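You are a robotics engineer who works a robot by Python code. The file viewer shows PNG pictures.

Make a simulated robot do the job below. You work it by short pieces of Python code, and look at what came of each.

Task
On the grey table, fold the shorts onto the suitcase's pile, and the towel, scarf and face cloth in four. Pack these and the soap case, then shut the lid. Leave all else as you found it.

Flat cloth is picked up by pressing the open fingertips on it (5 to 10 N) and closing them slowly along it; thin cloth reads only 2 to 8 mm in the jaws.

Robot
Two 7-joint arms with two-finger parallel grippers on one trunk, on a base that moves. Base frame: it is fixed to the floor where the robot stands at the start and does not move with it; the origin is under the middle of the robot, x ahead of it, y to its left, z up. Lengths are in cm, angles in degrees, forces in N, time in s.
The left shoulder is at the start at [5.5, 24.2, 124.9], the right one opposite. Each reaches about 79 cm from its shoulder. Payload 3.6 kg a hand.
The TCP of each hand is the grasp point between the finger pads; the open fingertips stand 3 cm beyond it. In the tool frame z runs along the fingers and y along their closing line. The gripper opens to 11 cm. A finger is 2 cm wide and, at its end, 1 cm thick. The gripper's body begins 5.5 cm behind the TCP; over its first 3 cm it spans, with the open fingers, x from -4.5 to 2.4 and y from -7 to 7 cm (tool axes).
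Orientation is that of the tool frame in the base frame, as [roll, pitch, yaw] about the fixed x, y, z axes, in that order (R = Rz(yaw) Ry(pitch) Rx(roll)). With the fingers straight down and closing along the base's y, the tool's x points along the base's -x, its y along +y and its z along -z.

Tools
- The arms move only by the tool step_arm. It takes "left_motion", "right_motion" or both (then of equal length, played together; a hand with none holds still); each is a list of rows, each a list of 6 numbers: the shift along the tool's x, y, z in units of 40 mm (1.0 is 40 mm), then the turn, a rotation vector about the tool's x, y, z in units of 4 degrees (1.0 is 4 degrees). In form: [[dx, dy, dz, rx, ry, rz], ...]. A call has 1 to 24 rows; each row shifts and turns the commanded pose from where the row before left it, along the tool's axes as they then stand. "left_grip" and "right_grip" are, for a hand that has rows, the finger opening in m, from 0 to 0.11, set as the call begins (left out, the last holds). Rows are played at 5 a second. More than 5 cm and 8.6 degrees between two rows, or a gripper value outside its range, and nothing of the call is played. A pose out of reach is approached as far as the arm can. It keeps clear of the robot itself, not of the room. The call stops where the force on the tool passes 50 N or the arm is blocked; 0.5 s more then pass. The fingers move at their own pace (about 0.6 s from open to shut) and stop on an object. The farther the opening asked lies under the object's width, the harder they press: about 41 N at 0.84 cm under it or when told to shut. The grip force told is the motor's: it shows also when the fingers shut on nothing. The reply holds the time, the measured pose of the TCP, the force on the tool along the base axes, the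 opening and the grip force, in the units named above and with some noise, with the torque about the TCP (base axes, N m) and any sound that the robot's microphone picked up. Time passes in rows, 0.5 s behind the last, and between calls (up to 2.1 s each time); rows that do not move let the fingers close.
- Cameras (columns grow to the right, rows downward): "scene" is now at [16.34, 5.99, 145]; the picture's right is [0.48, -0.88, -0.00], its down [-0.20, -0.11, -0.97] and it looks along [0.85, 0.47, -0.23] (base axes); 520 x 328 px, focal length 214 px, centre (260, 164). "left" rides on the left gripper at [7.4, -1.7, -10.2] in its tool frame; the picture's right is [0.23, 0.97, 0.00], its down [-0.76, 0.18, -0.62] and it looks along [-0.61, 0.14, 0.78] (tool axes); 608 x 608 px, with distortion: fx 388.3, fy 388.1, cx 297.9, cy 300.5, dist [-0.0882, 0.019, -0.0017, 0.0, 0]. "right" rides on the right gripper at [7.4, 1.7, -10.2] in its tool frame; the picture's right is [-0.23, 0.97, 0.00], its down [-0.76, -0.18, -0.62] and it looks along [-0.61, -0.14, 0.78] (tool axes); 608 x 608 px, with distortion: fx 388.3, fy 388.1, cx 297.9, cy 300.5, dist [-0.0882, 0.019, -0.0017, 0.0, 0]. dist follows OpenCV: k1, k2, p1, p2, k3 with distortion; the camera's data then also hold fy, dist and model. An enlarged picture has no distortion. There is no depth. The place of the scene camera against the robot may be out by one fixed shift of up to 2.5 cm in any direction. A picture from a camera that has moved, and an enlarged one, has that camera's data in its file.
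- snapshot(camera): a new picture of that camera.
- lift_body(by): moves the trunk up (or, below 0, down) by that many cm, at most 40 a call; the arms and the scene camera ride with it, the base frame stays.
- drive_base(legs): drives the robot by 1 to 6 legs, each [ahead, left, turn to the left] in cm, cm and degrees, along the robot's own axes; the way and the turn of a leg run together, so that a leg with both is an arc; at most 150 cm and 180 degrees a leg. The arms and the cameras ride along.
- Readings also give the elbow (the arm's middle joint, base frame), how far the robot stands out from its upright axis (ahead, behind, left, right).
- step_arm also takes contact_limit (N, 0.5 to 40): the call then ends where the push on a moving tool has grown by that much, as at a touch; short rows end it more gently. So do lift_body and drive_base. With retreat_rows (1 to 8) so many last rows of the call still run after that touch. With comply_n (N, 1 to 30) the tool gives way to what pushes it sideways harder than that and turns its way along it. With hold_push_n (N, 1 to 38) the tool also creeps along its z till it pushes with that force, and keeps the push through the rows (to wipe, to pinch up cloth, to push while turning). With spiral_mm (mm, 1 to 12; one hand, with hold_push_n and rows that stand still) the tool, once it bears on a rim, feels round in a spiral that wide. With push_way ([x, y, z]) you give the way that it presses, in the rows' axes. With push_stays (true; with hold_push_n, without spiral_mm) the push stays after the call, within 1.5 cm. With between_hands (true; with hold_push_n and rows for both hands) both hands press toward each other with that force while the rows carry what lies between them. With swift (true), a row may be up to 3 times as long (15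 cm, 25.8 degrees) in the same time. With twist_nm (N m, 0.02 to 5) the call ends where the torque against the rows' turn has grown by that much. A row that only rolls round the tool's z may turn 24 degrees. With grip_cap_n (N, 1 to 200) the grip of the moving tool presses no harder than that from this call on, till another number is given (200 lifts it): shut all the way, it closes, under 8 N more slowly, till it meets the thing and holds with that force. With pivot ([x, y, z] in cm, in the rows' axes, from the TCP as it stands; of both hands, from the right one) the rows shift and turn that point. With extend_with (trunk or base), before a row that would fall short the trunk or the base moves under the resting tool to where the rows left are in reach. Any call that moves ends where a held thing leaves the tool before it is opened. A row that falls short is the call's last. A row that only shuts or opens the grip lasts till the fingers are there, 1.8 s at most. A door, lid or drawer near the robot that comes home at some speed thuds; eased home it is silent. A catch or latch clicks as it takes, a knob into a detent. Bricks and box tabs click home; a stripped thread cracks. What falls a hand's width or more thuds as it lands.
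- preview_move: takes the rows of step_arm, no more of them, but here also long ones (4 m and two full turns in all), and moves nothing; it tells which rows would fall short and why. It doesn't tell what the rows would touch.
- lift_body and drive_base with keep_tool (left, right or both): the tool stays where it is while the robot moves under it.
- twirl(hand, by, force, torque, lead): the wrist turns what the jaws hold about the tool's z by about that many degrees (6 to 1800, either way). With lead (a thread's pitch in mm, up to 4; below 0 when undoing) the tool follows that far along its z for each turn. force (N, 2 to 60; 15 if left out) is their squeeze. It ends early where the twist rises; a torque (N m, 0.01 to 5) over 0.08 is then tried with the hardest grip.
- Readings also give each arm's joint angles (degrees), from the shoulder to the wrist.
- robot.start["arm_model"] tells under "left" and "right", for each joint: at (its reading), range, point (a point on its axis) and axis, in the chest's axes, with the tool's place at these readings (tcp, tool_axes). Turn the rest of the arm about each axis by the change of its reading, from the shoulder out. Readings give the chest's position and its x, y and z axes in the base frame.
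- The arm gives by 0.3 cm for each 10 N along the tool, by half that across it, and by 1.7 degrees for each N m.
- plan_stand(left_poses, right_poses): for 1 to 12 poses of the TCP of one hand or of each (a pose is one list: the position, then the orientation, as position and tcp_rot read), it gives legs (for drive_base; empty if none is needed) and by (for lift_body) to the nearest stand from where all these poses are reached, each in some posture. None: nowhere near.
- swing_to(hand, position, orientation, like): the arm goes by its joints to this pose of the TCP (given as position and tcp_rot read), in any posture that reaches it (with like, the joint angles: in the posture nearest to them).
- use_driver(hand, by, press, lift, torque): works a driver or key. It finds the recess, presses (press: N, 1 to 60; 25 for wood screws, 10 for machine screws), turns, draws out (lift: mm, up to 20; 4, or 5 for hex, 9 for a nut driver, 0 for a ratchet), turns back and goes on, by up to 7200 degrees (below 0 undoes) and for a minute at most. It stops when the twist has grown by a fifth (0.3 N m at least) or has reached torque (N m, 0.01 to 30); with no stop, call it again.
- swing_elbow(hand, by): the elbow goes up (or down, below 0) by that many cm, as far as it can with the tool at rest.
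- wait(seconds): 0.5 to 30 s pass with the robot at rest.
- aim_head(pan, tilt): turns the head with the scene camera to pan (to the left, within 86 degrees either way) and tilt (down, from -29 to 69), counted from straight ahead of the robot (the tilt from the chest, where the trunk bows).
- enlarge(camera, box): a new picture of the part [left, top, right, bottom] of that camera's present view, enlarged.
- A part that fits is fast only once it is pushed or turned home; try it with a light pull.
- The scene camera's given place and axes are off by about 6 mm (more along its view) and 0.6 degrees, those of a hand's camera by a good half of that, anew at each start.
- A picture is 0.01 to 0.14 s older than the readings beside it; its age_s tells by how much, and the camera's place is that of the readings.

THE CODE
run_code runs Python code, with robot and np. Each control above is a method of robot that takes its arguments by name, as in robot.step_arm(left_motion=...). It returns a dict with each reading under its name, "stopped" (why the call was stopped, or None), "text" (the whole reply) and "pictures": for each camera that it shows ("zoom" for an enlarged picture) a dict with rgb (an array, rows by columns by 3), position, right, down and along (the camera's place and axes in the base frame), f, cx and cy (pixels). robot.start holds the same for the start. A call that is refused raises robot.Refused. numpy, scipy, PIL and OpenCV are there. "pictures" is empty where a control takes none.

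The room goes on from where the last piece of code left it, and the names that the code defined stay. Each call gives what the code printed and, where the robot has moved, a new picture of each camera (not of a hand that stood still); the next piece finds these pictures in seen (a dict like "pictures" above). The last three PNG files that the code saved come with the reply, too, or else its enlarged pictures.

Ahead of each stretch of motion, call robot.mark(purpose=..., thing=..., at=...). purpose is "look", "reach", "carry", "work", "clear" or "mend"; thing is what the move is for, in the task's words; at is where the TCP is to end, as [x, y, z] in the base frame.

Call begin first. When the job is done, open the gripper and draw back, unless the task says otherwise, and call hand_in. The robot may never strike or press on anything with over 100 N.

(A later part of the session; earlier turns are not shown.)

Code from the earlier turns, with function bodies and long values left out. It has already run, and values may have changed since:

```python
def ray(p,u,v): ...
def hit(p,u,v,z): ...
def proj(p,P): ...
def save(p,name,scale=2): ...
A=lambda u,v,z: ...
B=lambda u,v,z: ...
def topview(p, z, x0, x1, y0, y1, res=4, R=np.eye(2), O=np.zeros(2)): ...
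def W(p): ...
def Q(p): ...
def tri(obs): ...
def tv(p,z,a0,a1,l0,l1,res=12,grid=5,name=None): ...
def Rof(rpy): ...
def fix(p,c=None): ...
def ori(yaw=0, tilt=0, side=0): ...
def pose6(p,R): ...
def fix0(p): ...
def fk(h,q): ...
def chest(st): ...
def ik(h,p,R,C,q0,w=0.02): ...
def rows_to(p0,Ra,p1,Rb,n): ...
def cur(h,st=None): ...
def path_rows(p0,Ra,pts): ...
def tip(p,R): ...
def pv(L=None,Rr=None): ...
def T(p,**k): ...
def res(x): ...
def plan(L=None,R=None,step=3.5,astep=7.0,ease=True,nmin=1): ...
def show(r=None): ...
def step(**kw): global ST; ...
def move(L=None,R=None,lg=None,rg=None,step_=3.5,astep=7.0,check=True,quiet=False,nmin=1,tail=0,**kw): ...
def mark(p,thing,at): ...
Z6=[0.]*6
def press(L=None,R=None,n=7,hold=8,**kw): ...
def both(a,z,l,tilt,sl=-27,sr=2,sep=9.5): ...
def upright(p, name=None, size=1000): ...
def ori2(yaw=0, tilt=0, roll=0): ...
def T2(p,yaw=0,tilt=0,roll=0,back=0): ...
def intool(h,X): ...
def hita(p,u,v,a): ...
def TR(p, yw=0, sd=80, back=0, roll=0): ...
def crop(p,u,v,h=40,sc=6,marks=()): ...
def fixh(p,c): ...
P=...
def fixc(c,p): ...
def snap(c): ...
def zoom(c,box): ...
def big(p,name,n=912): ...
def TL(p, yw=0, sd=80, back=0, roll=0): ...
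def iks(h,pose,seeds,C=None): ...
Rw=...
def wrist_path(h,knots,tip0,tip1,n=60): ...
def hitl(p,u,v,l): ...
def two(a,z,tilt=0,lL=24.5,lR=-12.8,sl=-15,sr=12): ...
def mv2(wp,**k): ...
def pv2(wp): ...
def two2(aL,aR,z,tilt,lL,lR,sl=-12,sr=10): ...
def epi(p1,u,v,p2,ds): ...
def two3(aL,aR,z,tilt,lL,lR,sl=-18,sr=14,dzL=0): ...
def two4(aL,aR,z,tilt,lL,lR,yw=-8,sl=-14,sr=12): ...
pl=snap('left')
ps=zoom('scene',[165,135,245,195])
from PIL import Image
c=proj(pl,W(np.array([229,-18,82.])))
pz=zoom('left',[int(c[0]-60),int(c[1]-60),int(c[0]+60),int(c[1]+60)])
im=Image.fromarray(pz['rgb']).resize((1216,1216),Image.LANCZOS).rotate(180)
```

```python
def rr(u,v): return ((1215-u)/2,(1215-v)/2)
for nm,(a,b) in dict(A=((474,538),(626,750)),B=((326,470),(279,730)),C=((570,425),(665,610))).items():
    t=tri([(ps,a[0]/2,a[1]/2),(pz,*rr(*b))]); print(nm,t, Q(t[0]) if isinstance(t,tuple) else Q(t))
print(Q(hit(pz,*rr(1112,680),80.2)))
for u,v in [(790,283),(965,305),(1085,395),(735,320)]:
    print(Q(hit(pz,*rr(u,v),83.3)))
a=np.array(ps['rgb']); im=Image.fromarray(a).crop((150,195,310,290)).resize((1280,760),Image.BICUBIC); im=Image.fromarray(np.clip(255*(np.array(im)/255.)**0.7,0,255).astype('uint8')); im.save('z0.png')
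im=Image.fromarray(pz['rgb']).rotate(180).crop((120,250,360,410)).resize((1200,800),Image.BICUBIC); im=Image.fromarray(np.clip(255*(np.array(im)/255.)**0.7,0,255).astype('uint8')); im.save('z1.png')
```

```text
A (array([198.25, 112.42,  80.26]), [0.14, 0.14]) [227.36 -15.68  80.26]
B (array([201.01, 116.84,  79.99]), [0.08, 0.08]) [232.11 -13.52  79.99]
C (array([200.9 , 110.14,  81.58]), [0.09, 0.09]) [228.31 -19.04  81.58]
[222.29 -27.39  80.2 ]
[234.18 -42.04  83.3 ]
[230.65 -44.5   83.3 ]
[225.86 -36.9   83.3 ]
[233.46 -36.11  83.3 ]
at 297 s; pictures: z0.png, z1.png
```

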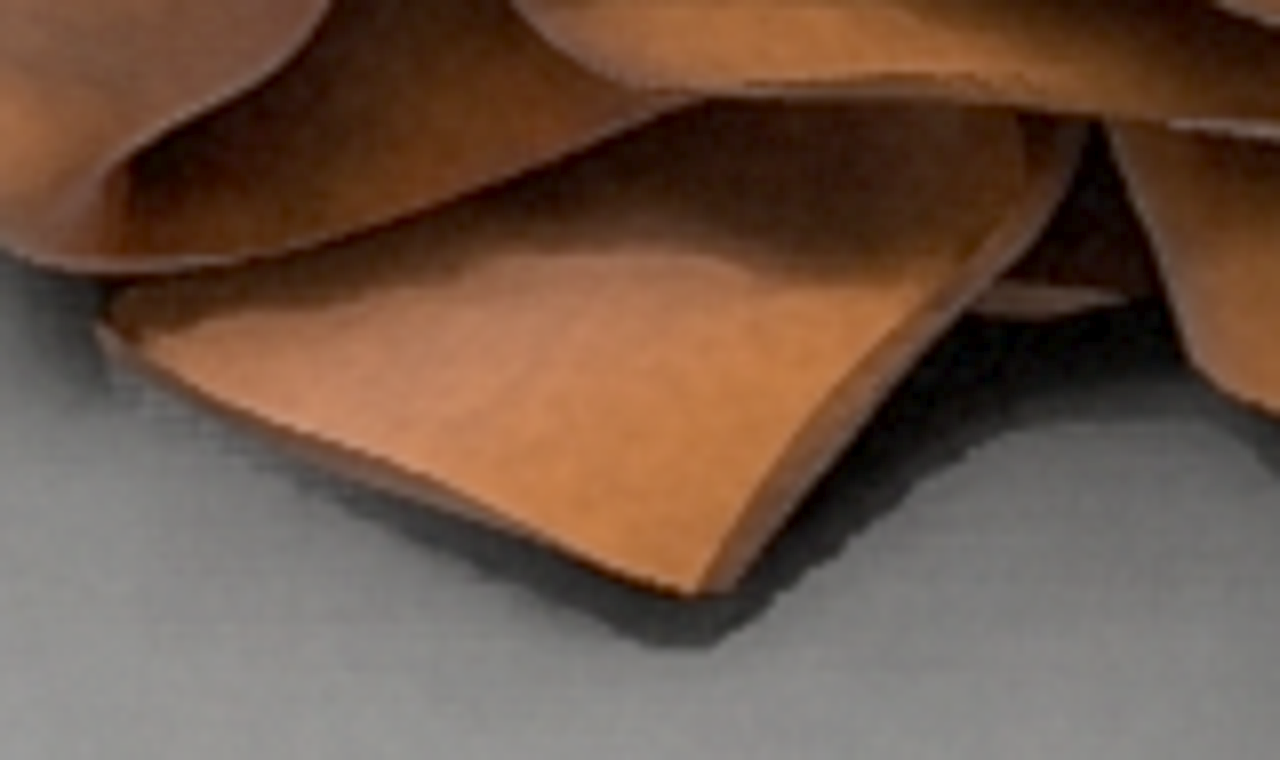

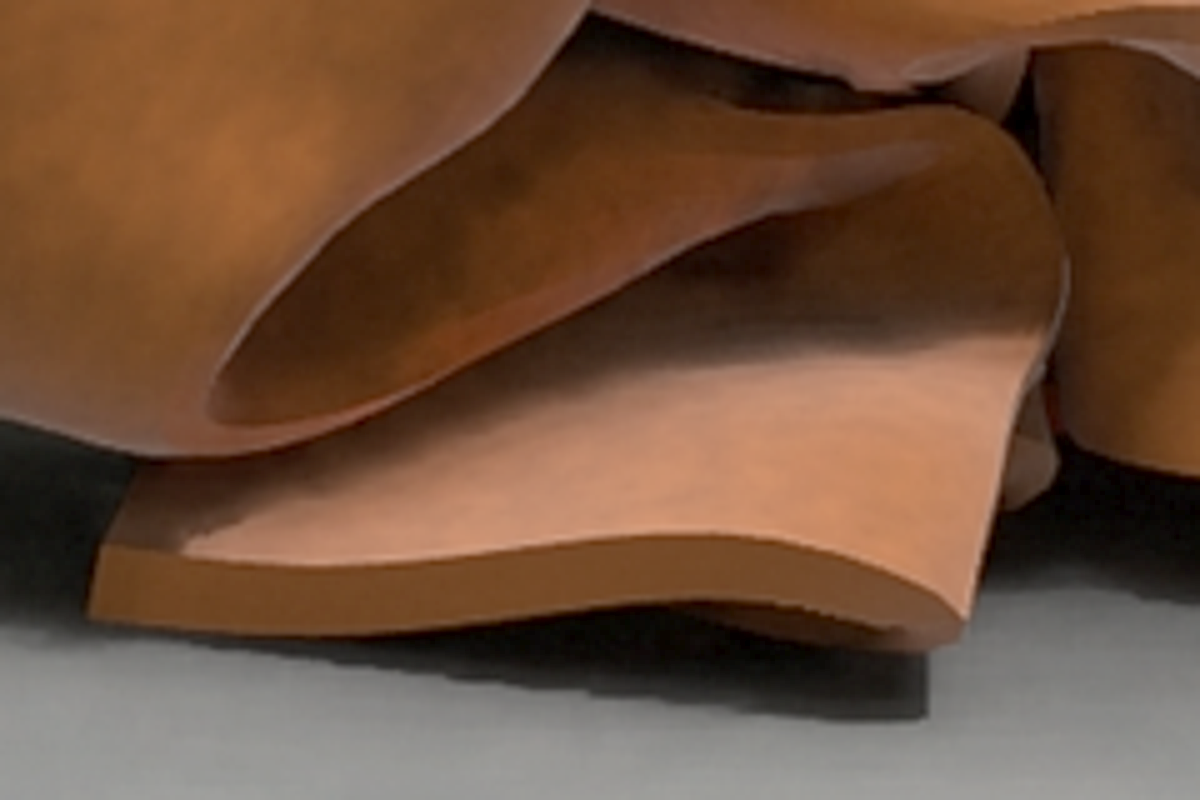

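```python
A=np.array([227.36,-15.68,80.26])
e1=np.array([0.91,0.41,0]); e2=np.array([0.41,-0.91,0])
yawp,tiltp=-58,38
tip=A+1.15*e1+1.8*e2; tip[2]=80.85
P=T2(tip,yawp,tiltp); print(tip,P)
pre=T2(tip+np.array([-2.5,4.0,7.5]),yawp,tiltp)
print(pv([pre,P],None))
Rw=[T((190,-61,99),yaw=-255,side=0),T((196,-50,104),yaw=-180,side=0),T((202,-34,104),yaw=-110,side=15),TR((205,-17,104),0,60)]
print(pv(None,Rw))
```

```text
Traceback (most recent call last):
  File "code132", line 5, in <module>
    P=T2(tip,yawp,tiltp); print(tip,P)
  File "code45", line 6, in T2
    R=ori2(yaw,tilt,roll);return (tip(np.array(p,float)-back*R[:,2],R),R)
                                  ~~~^^^^^^^^^^^^^^^^^^^^^^^^^^^^^^^^^
TypeError: 'numpy.ndarray' object is not callable
at 297 s; pictures: none, as the robot has not moved
```

```python
def tip(p,R): return np.array(p,float)-3*R[:,2]
import types,builtins
need=set()
def names(co):
    s=set(co.co_names)
    for k in co.co_consts:
        if isinstance(k,types.CodeType): s|=names(k)
    return s
G=globals()
for k_,v_ in list(G.items()):
    if isinstance(v_,types.FunctionType) and v_.__globals__ is G:
        need|={x for x in names(v_.__code__) if x in G}
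print({k_:(type(G[k_]).__name__ if not isinstance(G[k_],np.ndarray) else G[k_].shape) for k_ in sorted(need)})
print(cur('right')); print(T((188.5,-64.5,90),yaw=-270,tilt=0,side=-5))
```

```text
{'AM': 'dict', 'CAL': (6,), 'FT': 'list', 'HC': 'dict', 'Image': 'module', 'P': (3,), 'PchipInterpolator': 'type', 'Q': 'function', 'R0': (3, 3), 'RM': (3, 3), 'R_': (3, 3), 'Rof': 'function', 'Rot': 'type', 'ST': 'dict', 'Slerp': 'type', 'T': 'function', 'W': 'function', 'Z6': 'list', 'chest': 'function', 'cur': 'function', 'cv2': 'module', 'fix': 'function', 'fixc': 'function', 'fixh': 'function', 'fk': 'function', 'h': 'str', 'hit': 'function', 'ik': 'function', 'least_squares': 'function', 'mark': 'function', 'move': 'function', 'names': 'function', 'np': 'module', 'obs': 'dict', 'ori': 'function', 'ori2': 'function', 'p0': 'dict', 'path_rows': 'function', 'plan': 'function', 'proj': 'function', 'pts': (7, 3), 'pv': 'function', 'ray': 'function', 'robot': 'Robot', 'sB': 'dict', 'save': 'function', 'show': 'function', 'step': 'function', 'tip': 'function', 'topview': 'function', 'types': 'module', 'x': (37,)}
(array([188.51, -64.2 ,  92.95]), array([[-0.01, -1.  ,  0.  ],
       [-1.  ,  0.01, -0.09],
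       [ 0.09, -0.01, -1.  ]]))
(array([188.5 , -64.24,  92.99]), array([[ 0.  , -1.  ,  0.  ],
       [-1.  , -0.  , -0.09],
       [ 0.09,  0.  , -1.  ]]))
at 297 s; pictures: none, as the robot has not moved
```

```python
cA=np.array([227.36,-15.68,80.26])
e1=np.array([0.91,0.41,0]); e2=np.array([0.41,-0.91,0])
yawp,tiltp=-58,38
tp=cA+1.15*e1+1.8*e2; tp[2]=80.85
PG=T2(tp,yawp,tiltp); print(tp,PG)
pre=T2(tp+np.array([-2.5,4.0,7.5]),yawp,tiltp)
print(pv([pre,PG],None))
Rw=[T((190,-61,99),yaw=-255,side=0),T((196,-50,104),yaw=-180,side=0),T((202,-34,104),yaw=-110,side=15),TR((205,-17,104),0,60)]
print(pv(None,Rw))
```

```text
[229.14 -16.85  80.85] (array([228.17, -15.28,  83.21]), array([[-0.42,  0.85,  0.33],
       [ 0.67,  0.53, -0.52],
       [-0.62,  0.  , -0.79]]))
every row is in reach
every row is in reach
at 297 s; pictures: scene
```

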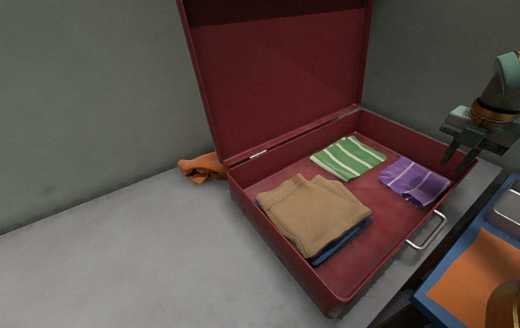

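```python
def body(pose):
    p_,R__=pose
    return np.array([p_+R__@np.array([xx,yy,zz]) for xx in(-4.5,2.4) for yy in(-7,7) for zz in(-5.5,-12)])
print(body(PG)[:,1].min(), body(pre)[:,1].min(), body(PG)[:,2].min())
pre=T2(tp+np.array([-2.6,4.2,6.0]),yawp,tiltp)
mark('reach','face cloth',Q(W(pre[0])))
r=move(L=[T2((218,8,94),-75,50),pre],R=Rw,lg=2.6,rg=3.8,astep=8.0)
pl=snap('left'); upright(pl,'l0.png',1000)
```

```text
-19.125214829466163 -15.125214829466165 86.07050386487555
Traceback (most recent call last):
  File "code135", line 7, in <module>
    r=move(L=[T2((218,8,94),-75,50),pre],R=Rw,lg=2.6,rg=3.8,astep=8.0)
  File "code22", line 34, in move
    rows=plan(L,R,step_,astep,nmin=nmin)
  File "code22", line 6, in plan
    assert all(len(w)==n for w in H.values())
           ~~~^^^^^^^^^^^^^^^^^^^^^^^^^^^^^^^
AssertionError
at 297 s; pictures: none, as the robot has not moved
```

```python
Lw=[T2((212.5,25,97),-86,59),T2((216.5,12,94.5),-76,51),T2((222,-3,90.5),-65,43),pre]
r=move(L=Lw,R=Rw,lg=2.6,rg=3.8,astep=8.0)
pl=snap('left'); upright(pl,'l0.png',1000)
```

```text
left tip [226.39 -12.07  87.19] z [ 0.33 -0.53 -0.78] y [ 0.85  0.53 -0.  ] w 2.58 gf 0.0 F [ 0.11 -0.19  0.3 ] q [83.8, -2.0, -66.1, 64.4, 81.2, -74.9, 21.9]
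right tip [204.79 -18.1  104.13] z [ 0.    0.84 -0.55] y [ 1.   -0.02 -0.02] w 3.84 gf 0.2 F [ 0.36  0.72 -0.5 ] q [50.8, 51.4, -3.4, 118.5, -99.9, 114.3, -69.7]
STOPPED stopped in row 5 (right hand): the arm was blocked; the commanded pose is now the measured one
["left joints allow a turn about the tool's z of: [190.0, -150.0]", "right joints allow a turn about the tool's z of: [260.0, -100.0]", 'the right forearm leant on something, up to 45 N', 'stops so far: 1', 'stopped in row 5 (right hand): the arm was blocked; the commanded pose is now the measured one']
at 303 s; pictures: scene, right, left, l0.png
```

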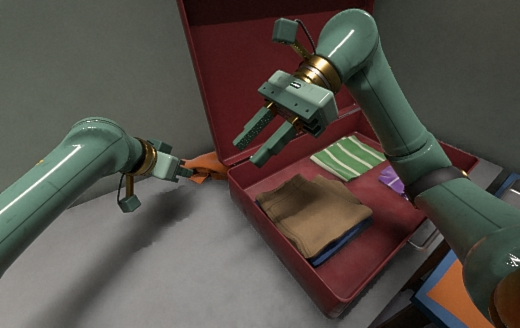

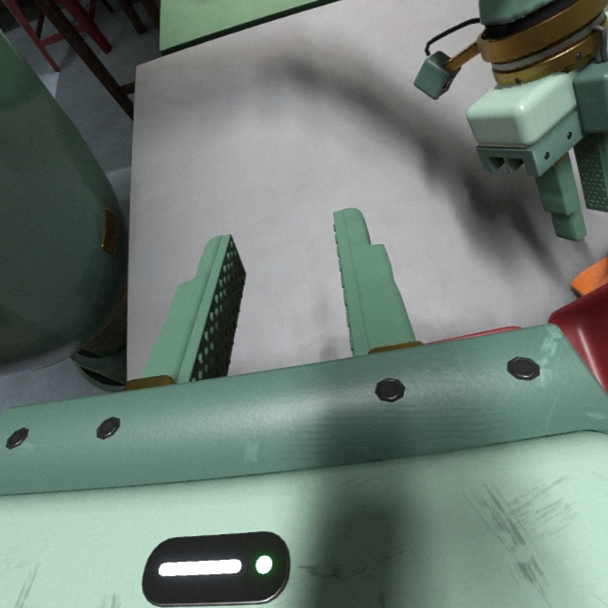

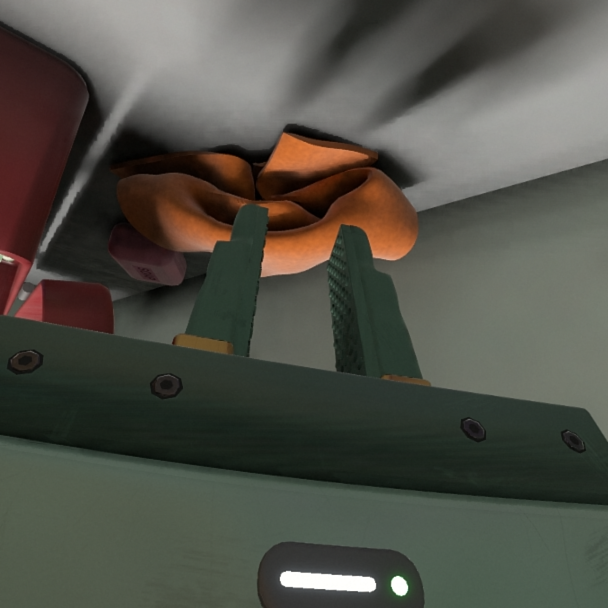

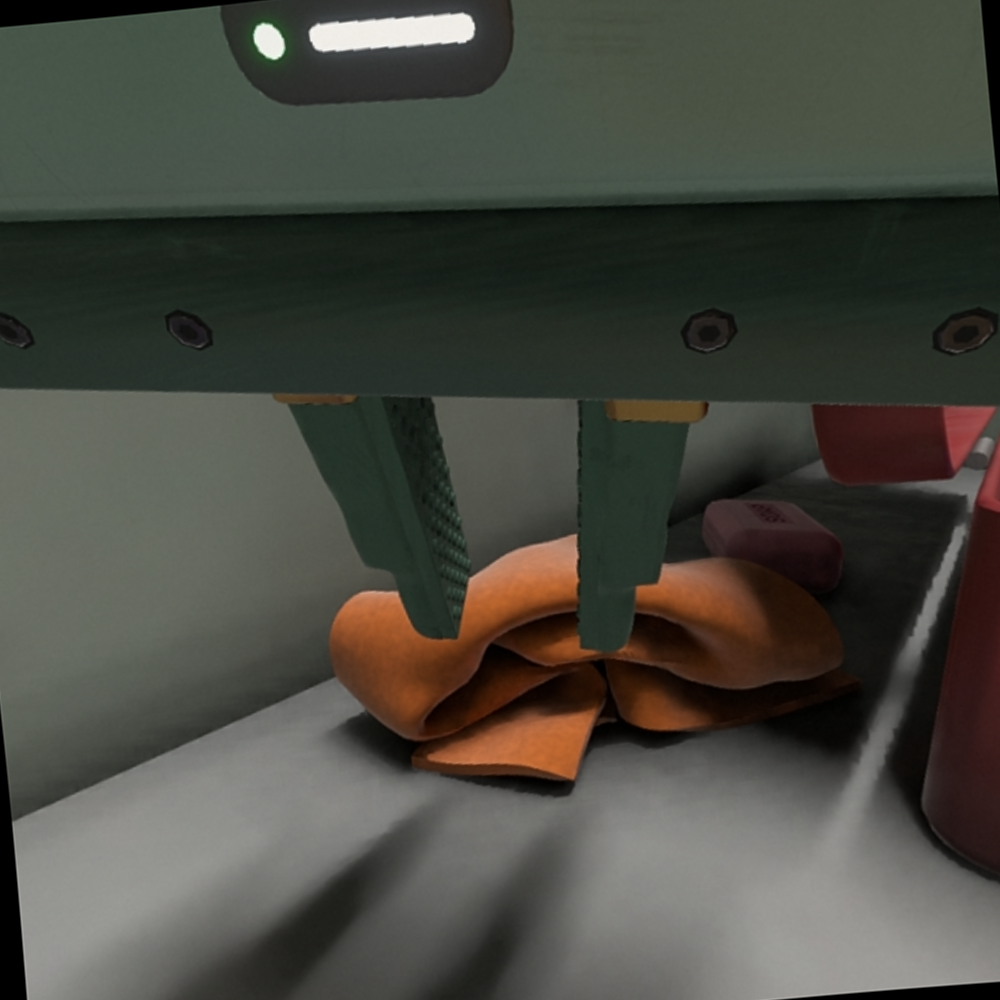

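```python
print(r['text'])
print({k:v for k,v in r.items() if 'elbow' in k})
for k in r:
    if 'elbow' in k: print(k,Q(np.array(r[k])))
p=snap('scene'); save(p,'s0.png')
```

```text
time_s: 303.4
left_position: [193.75, 115.67, 89.54]
left_tcp_rot: [-180.0, 38.4, 155.3]
left_ft_force: [0.2, -0.1, 0.3]
left_wrist_torque: [0.03, 0.06, 0.0]
left_gripper_width: 2.58
left_grip_force: 0.0
left_joint angles: [83.8, -2.0, -66.1, 64.4, 81.2, -74.9, 21.9]
left_elbow: [156.2, 130.5, 99.9]
right_position: [182.14, 95.83, 105.77]
right_tcp_rot: [-178.3, -56.9, 121.2]
right_ft_force: [-0.1, 0.8, -0.5]
right_wrist_torque: [0.0, 0.03, 0.03]
right_gripper_width: 3.84
right_grip_force: 0.2
right_joint angles: [50.8, 51.4, -3.4, 118.5, -99.9, 114.3, -69.7]
right_elbow: [181.31, 64.51, 95.61]
left joints allow a turn about the tool's z of: [190.0, -150.0]
right joints allow a turn about the tool's z of: [260.0, -100.0]
the right forearm leant on something, up to 45 N
trunk travel left (down, up): [-21.2, 55.1]
robot x, y, heading: [133.85, 91.4, 33.3]
stands out: [67.0, 30.0, 30.0, 56.0]
chest position: [141.2, 96.08, 109.85]
chest axes: [[0.8097, 0.5364, -0.2381], [-0.5523, 0.8336, -0.0003], [0.1984, 0.1318, 0.9712]]
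head pan, tilt: [-35.1, 42.1]
stops so far: 1
stopped in row 5 (right hand): the arm was blocked; the commanded pose is now the measured one
{'left_elbow': [156.2, 130.5, 99.9], 'right_elbow': [181.31, 64.51, 95.61]}
left_elbow [202.28  22.61  99.9 ]
right_elbow [186.8  -46.28  95.61]
at 303 s; pictures: s0.png
```

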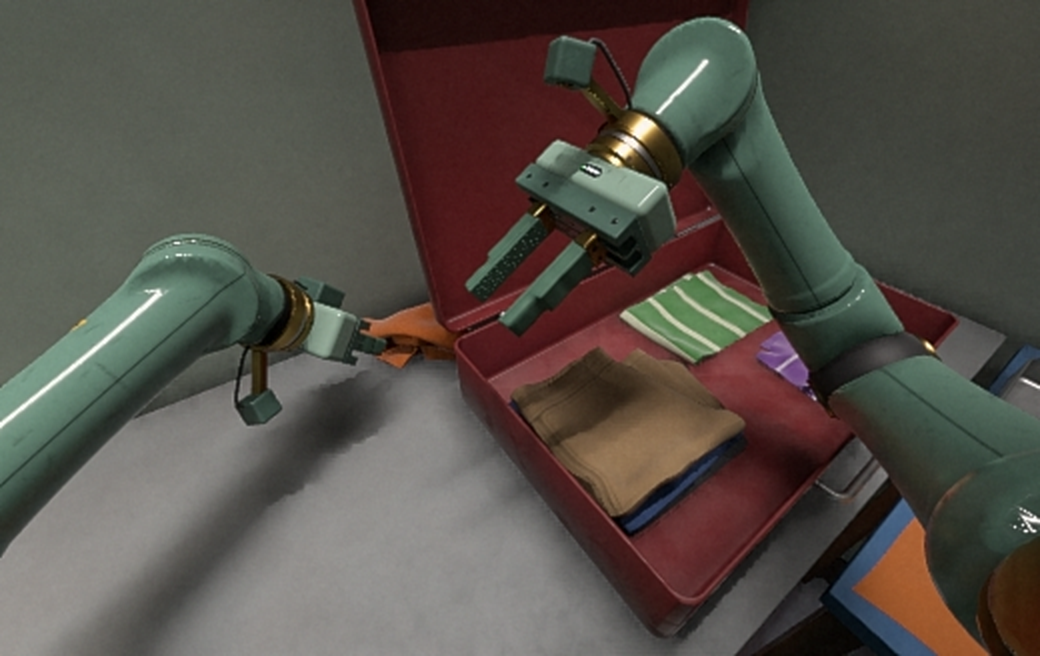

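```python
mark('mend','suitcase',cur('right')[0])
r=robot.swing_elbow(hand='right',by=14); ST=dict(r)
print(Q(np.array(r['right_elbow'])), r['right_joint angles'], r['stopped'])
c_=proj(snap('left'),W(np.array([229.5,-16,80.5]))); print(c_)
pz2=zoom('left',[int(c_[0]-70),int(c_[1]-70),int(c_[0]+70),int(c_[1]+70)])
Image.fromarray(pz2['rgb']).resize((1216,1216),Image.LANCZOS).rotate(180).save('l1.png')
```

```text
[181.19 -52.15 109.2 ] [93.0, 79.1, -65.3, 118.4, -62.8, 78.9, -75.6] None
[309.47 163.69]
at 305 s; pictures: scene, l1.png
```

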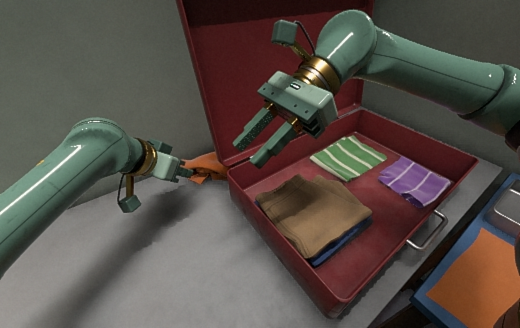

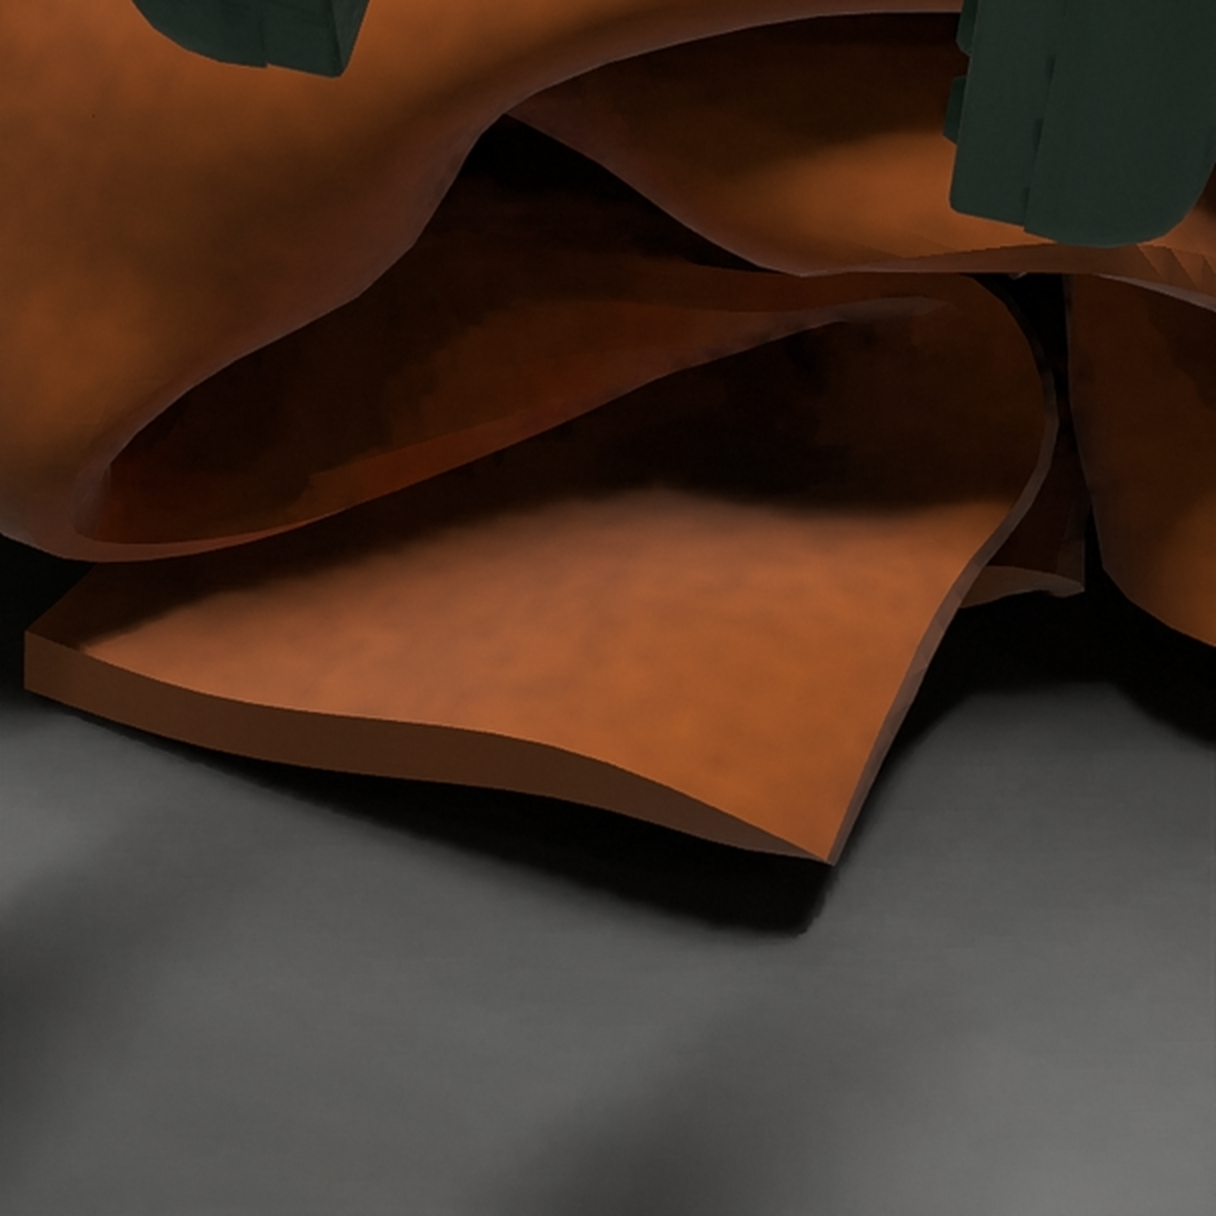

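```python
def t3(*o):
    t_=tri(list(o)); return np.round(Q(t_[0]),2),t_[1]
print('A',t3((ps,474/2,538/2),(pz,*rr(626,750)),(pz2,*rr(832,862))))
print('B',t3((ps,326/2,470/2),(pz,*rr(279,730)),(pz2,*rr(26,660))))
print('rim',t3((ps,328/2,452/2),(pz,*rr(322,670)),(pz2,*rr(75,540))))
print('rim2',t3((ps,388/2,375/2),(pz,*rr(478,497)),(pz2,*rr(500,120))))
print('hit',Q(hit(pz2,*rr(832,862),80.4)),Q(hit(pz2,*rr(26,690),79.95)),Q(hit(pz2,*rr(90,565),80.3)), Q(hit(pz2,*rr(805,935),79.9)))
print('top',t3((ps,240/2,280/2),(pz,*rr(205,357))))
print('left',t3((ps,220/2,318/2),(pz,*rr(125,520))))
pl2=snap('left'); tv(pl2,80.3,222,240,-24,-6,res=50,grid=1,name='t0.png'); tv(ps,80.3,222,240,-24,-6,res=50,grid=1,name='t1.png')
```

```text
A (array([227.28, -15.64,  80.21]), [0.06, 0.23, 0.18])
B (array([232.06, -13.43,  79.9 ]), [0.1, 0.19, 0.25])
rim (array([231.72, -13.53,  80.84]), [0.12, 0.18, 0.22])
rim2 (array([230.6 , -15.47,  83.5 ]), [0.06, 0.09, 0.09])
hit [226.92 -15.26  80.4 ] [231.45 -12.9   79.95] [231.87 -13.67  80.3 ] [226.97 -15.19  79.9 ]
top (array([234.64, -13.33,  84.97]), [0.12, 0.12])
left (array([235.29, -12.74,  82.92]), [0.37, 0.37])
at 305 s; pictures: t0.png, t1.png
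```

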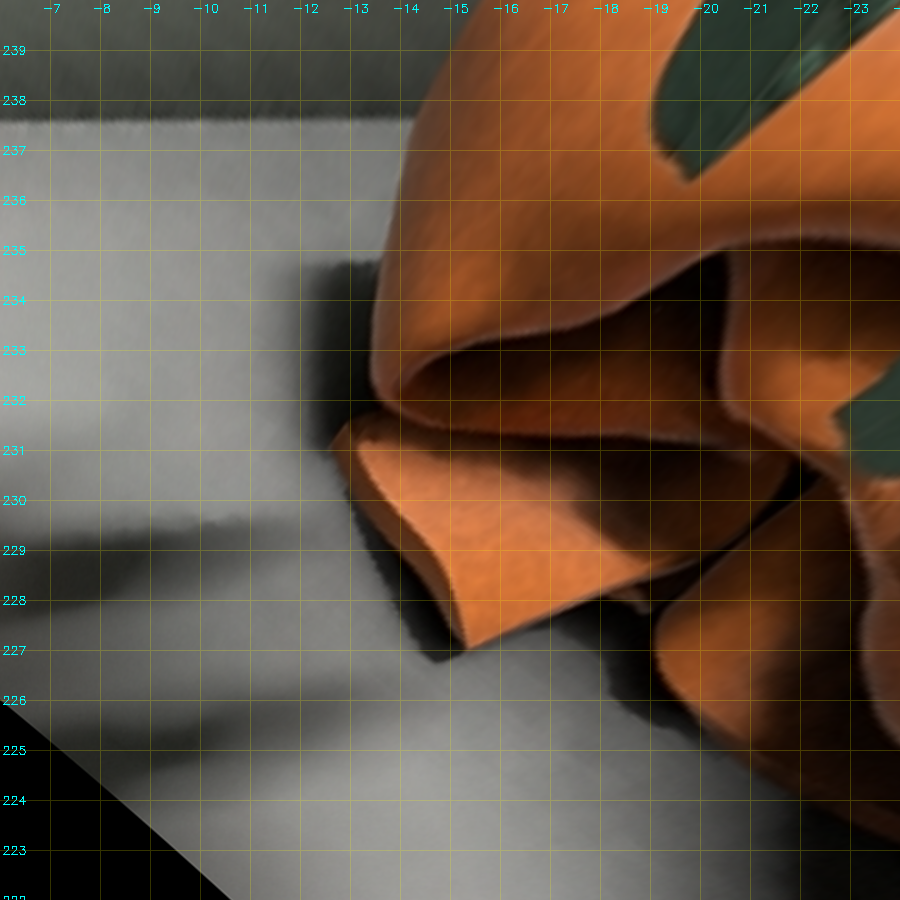

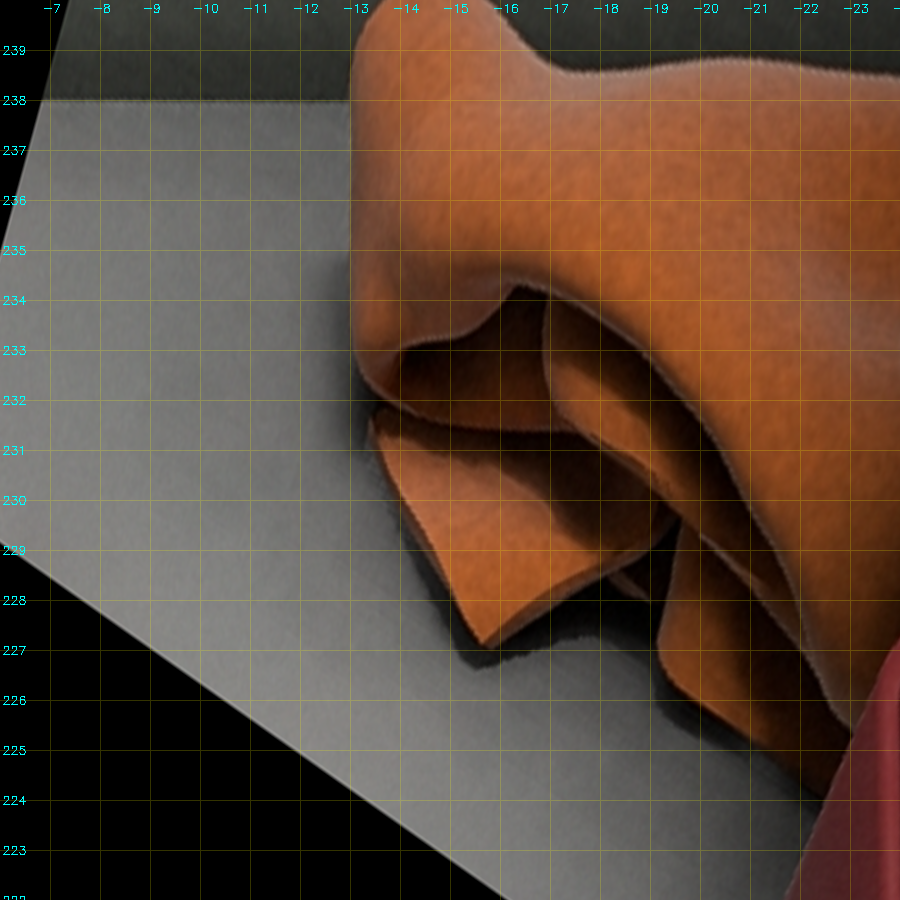

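```python
cA=np.array([226.95,-15.25,80.3]); e1=np.array([0.89,0.46,0]); e2=np.array([0.46,-0.89,0])
yawp,tiltp=-60,32
tp=cA+1.05*e1+1.5*e2; tp[2]=81.5
PG=T2(tp,yawp,tiltp); print(tp, body(PG)[:,1].min())
mark('reach','face cloth',PG[0])
r=move(L=[T2(tp+np.array([-1.0,1.8,2.0]),yawp,tiltp+1),PG],step_=1.5)
down=list(np.round(cur('left')[1].T@np.array([0,0,-1.]),3)); print(down)
r=step(left_motion=[Z6]*8,hold_push_n=7,push_way=down)
show()
pl=snap('left'); upright(pl,'l0.png',1000)
```

```text
[228.57 -16.1   81.5 ] -19.006090246425153
left tip [228.49 -16.08  81.59] z [ 0.26 -0.46 -0.85] y [ 0.87  0.5  -0.  ] w 2.58 gf 0.0 F [-0.14 -0.39  0.1 ] q [93.6, -23.7, -90.7, 18.2, 112.1, -60.7, -6.3]
right tip [204.74 -18.18 104.08] z [ 0.    0.84 -0.55] y [ 1.   -0.02 -0.02] w 3.84 gf 0.1 F [ 0.52  0.97 -0.6 ] q [93.1, 79.1, -65.0, 118.6, -62.8, 79.0, -75.4]
["left joints allow a turn about the tool's z of: [160.0, -170.0]", 'stops so far: 1']
[np.float64(0.531), np.float64(0.0), np.float64(0.847)]
left tip [228.44 -16.02  80.84] z [ 0.27 -0.46 -0.85] y [0.87 0.5  0.  ] w 2.58 gf 0.1 F [-0.69 -0.14  6.4 ] q [92.6, -24.1, -90.5, 17.2, 111.5, -59.9, -7.6]
right tip [204.7  -18.17 104.09] z [ 0.    0.84 -0.55] y [ 1.   -0.02 -0.02] w 3.84 gf 0.0 F [ 0.72  0.72 -0.6 ] q [93.1, 79.1, -65.0, 118.5, -62.8, 79.0, -75.4]
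["left joints allow a turn about the tool's z of: [160.0, -170.0]", 'stops so far: 1']
at 309 s; pictures: scene, left, l0.png
```

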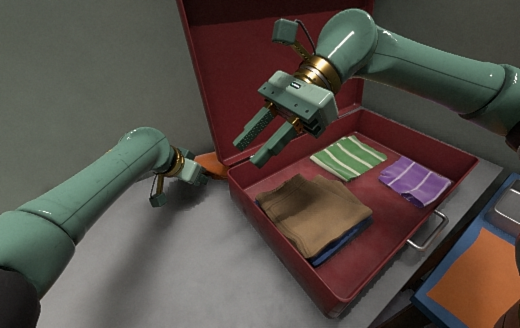

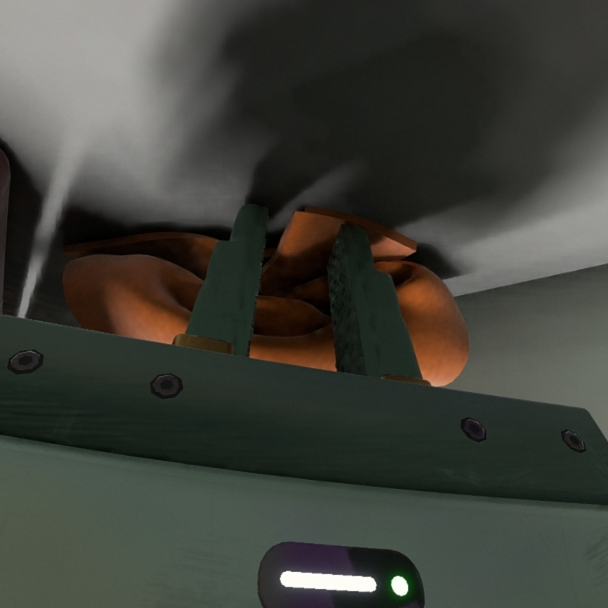

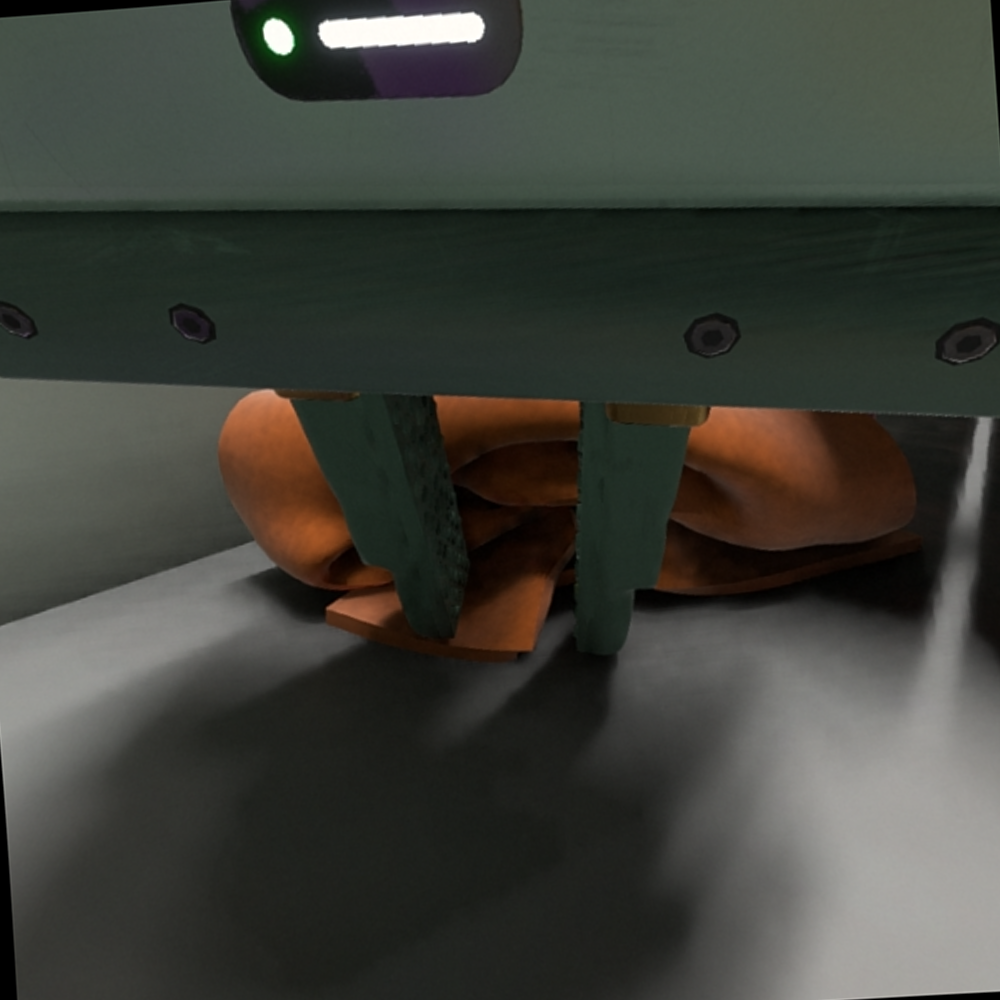

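```python
pz3=zoom('left',[240,160,430,350])
Image.fromarray(np.clip(255*(pz3['rgb']/255.)**0.7,0,255).astype('uint8')).resize((1216,1216),Image.LANCZOS).rotate(180).save('l1.png')
```

```text
at 309 s; pictures: l1.png
```

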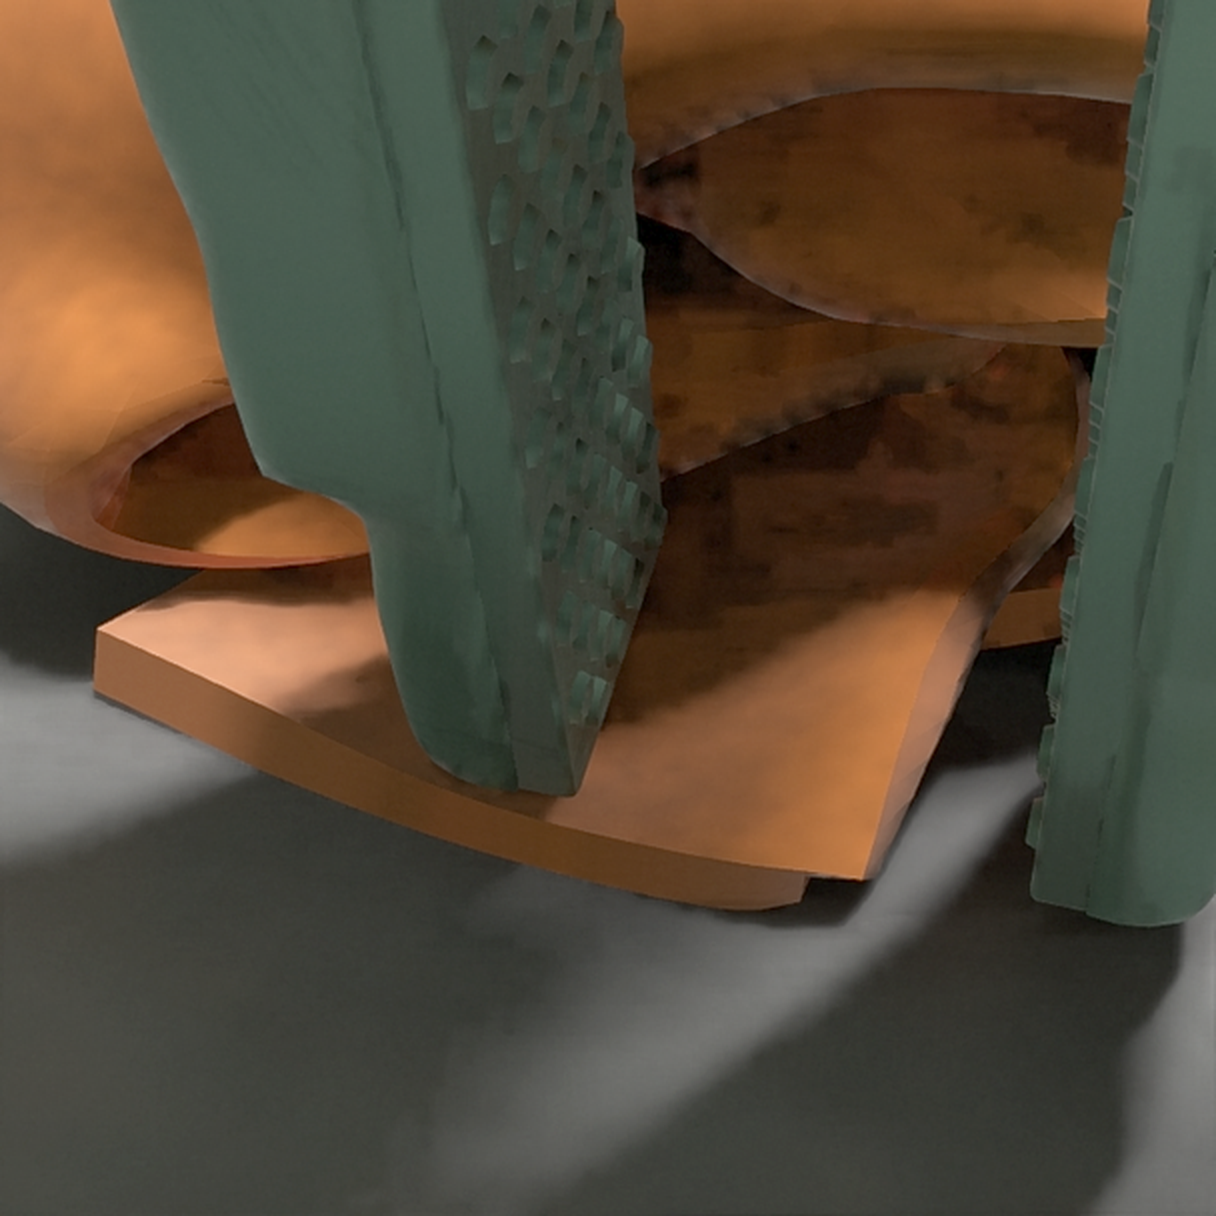

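```python
mark('work','face cloth',cur('left')[0])
r=step(left_motion=[Z6]*6,left_grip=0.0,hold_push_n=7,push_way=[float(v) for v in down])
show()
pz3=zoom('left',[220,140,410,330])
Image.fromarray(np.clip(255*(pz3['rgb']/255.)**0.7,0,255).astype('uint8')).resize((912,912),Image.LANCZOS).rotate(180).save('l1.png')
```

```text
left tip [228.51 -15.94  80.88] z [ 0.27 -0.46 -0.84] y [0.87 0.5  0.  ] w 0.37 gf 40.6 F [1.14 0.09 6.8 ] q [92.7, -23.2, -90.8, 18.9, 111.1, -59.5, -6.6]
right tip [204.72 -18.16 104.1 ] z [ 0.01  0.84 -0.55] y [ 1.   -0.02 -0.02] w 3.84 gf 0.1 F [ 0.72  0.72 -0.5 ] q [93.1, 79.1, -65.0, 118.5, -62.8, 79.0, -75.4]
["left joints allow a turn about the tool's z of: [160.0, -180.0]", 'stops so far: 1']
at 311 s; pictures: scene, left, l1.png
```

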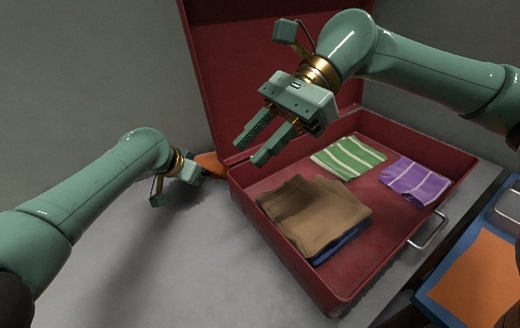

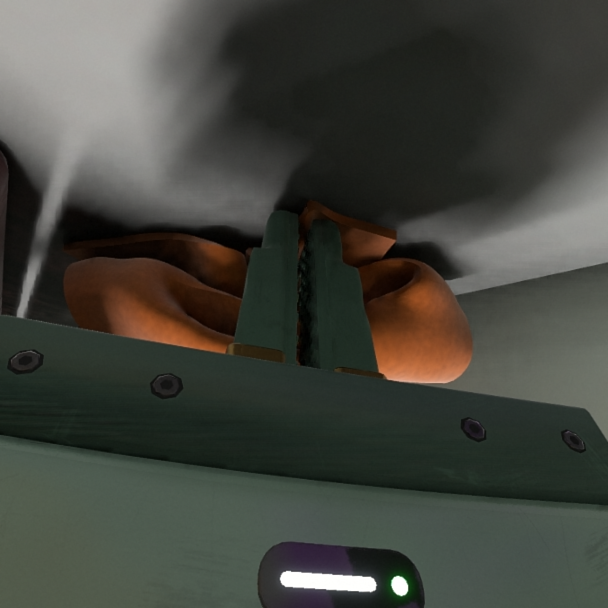

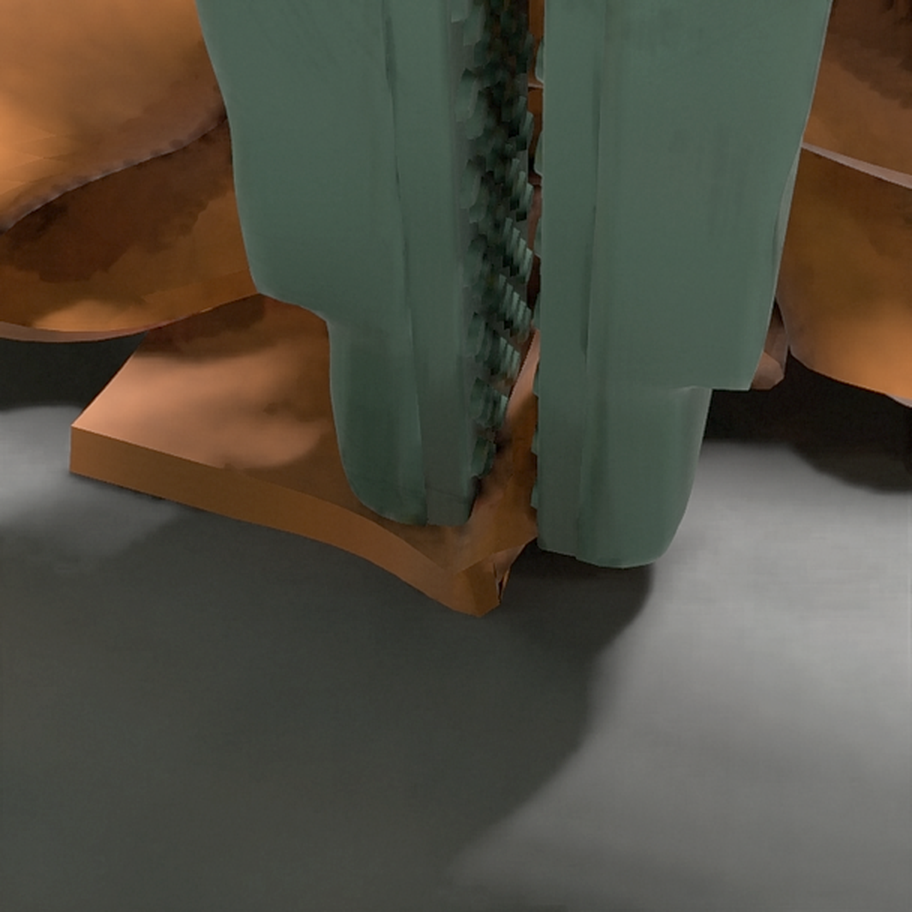

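```python
mark('work','face cloth',(209,8,124))
r=move(L=[T2((226.5,-12,83.5),-62,33),T2((221,-2,91),-70,35),T2((214,6,106),-82,38),T2((209,8,122),-90,40)],step_=2.5)
print(Q(np.array(r['left_elbow'])))
r=robot.aim_head(pan=0,tilt=28); ST=dict(r)
p=snap('scene'); save(p,'s0.png')
pr=snap('right'); upright(pr,'r0.png',900)
```

```text
left tip [209.06   7.81 121.85] z [ 0.   -0.64 -0.77] y [ 1.    0.01 -0.  ] w 0.37 gf 41.0 F [ 0.   -0.36 -0.4 ] q [131.7, 35.8, -73.7, 89.1, 163.7, -101.9, 9.9]
right tip [204.8  -18.16 104.07] z [ 0.01  0.84 -0.55] y [ 1.   -0.02 -0.02] w 3.84 gf 0.0 F [ 0.66  1.   -0.5 ] q [93.0, 79.1, -65.0, 118.5, -62.8, 78.9, -75.4]
["left joints allow a turn about the tool's z of: [220.0, -160.0]", 'stops so far: 1']
[196.02  42.34 122.81]
at 318 s; pictures: scene, left, s0.png, r0.png
```

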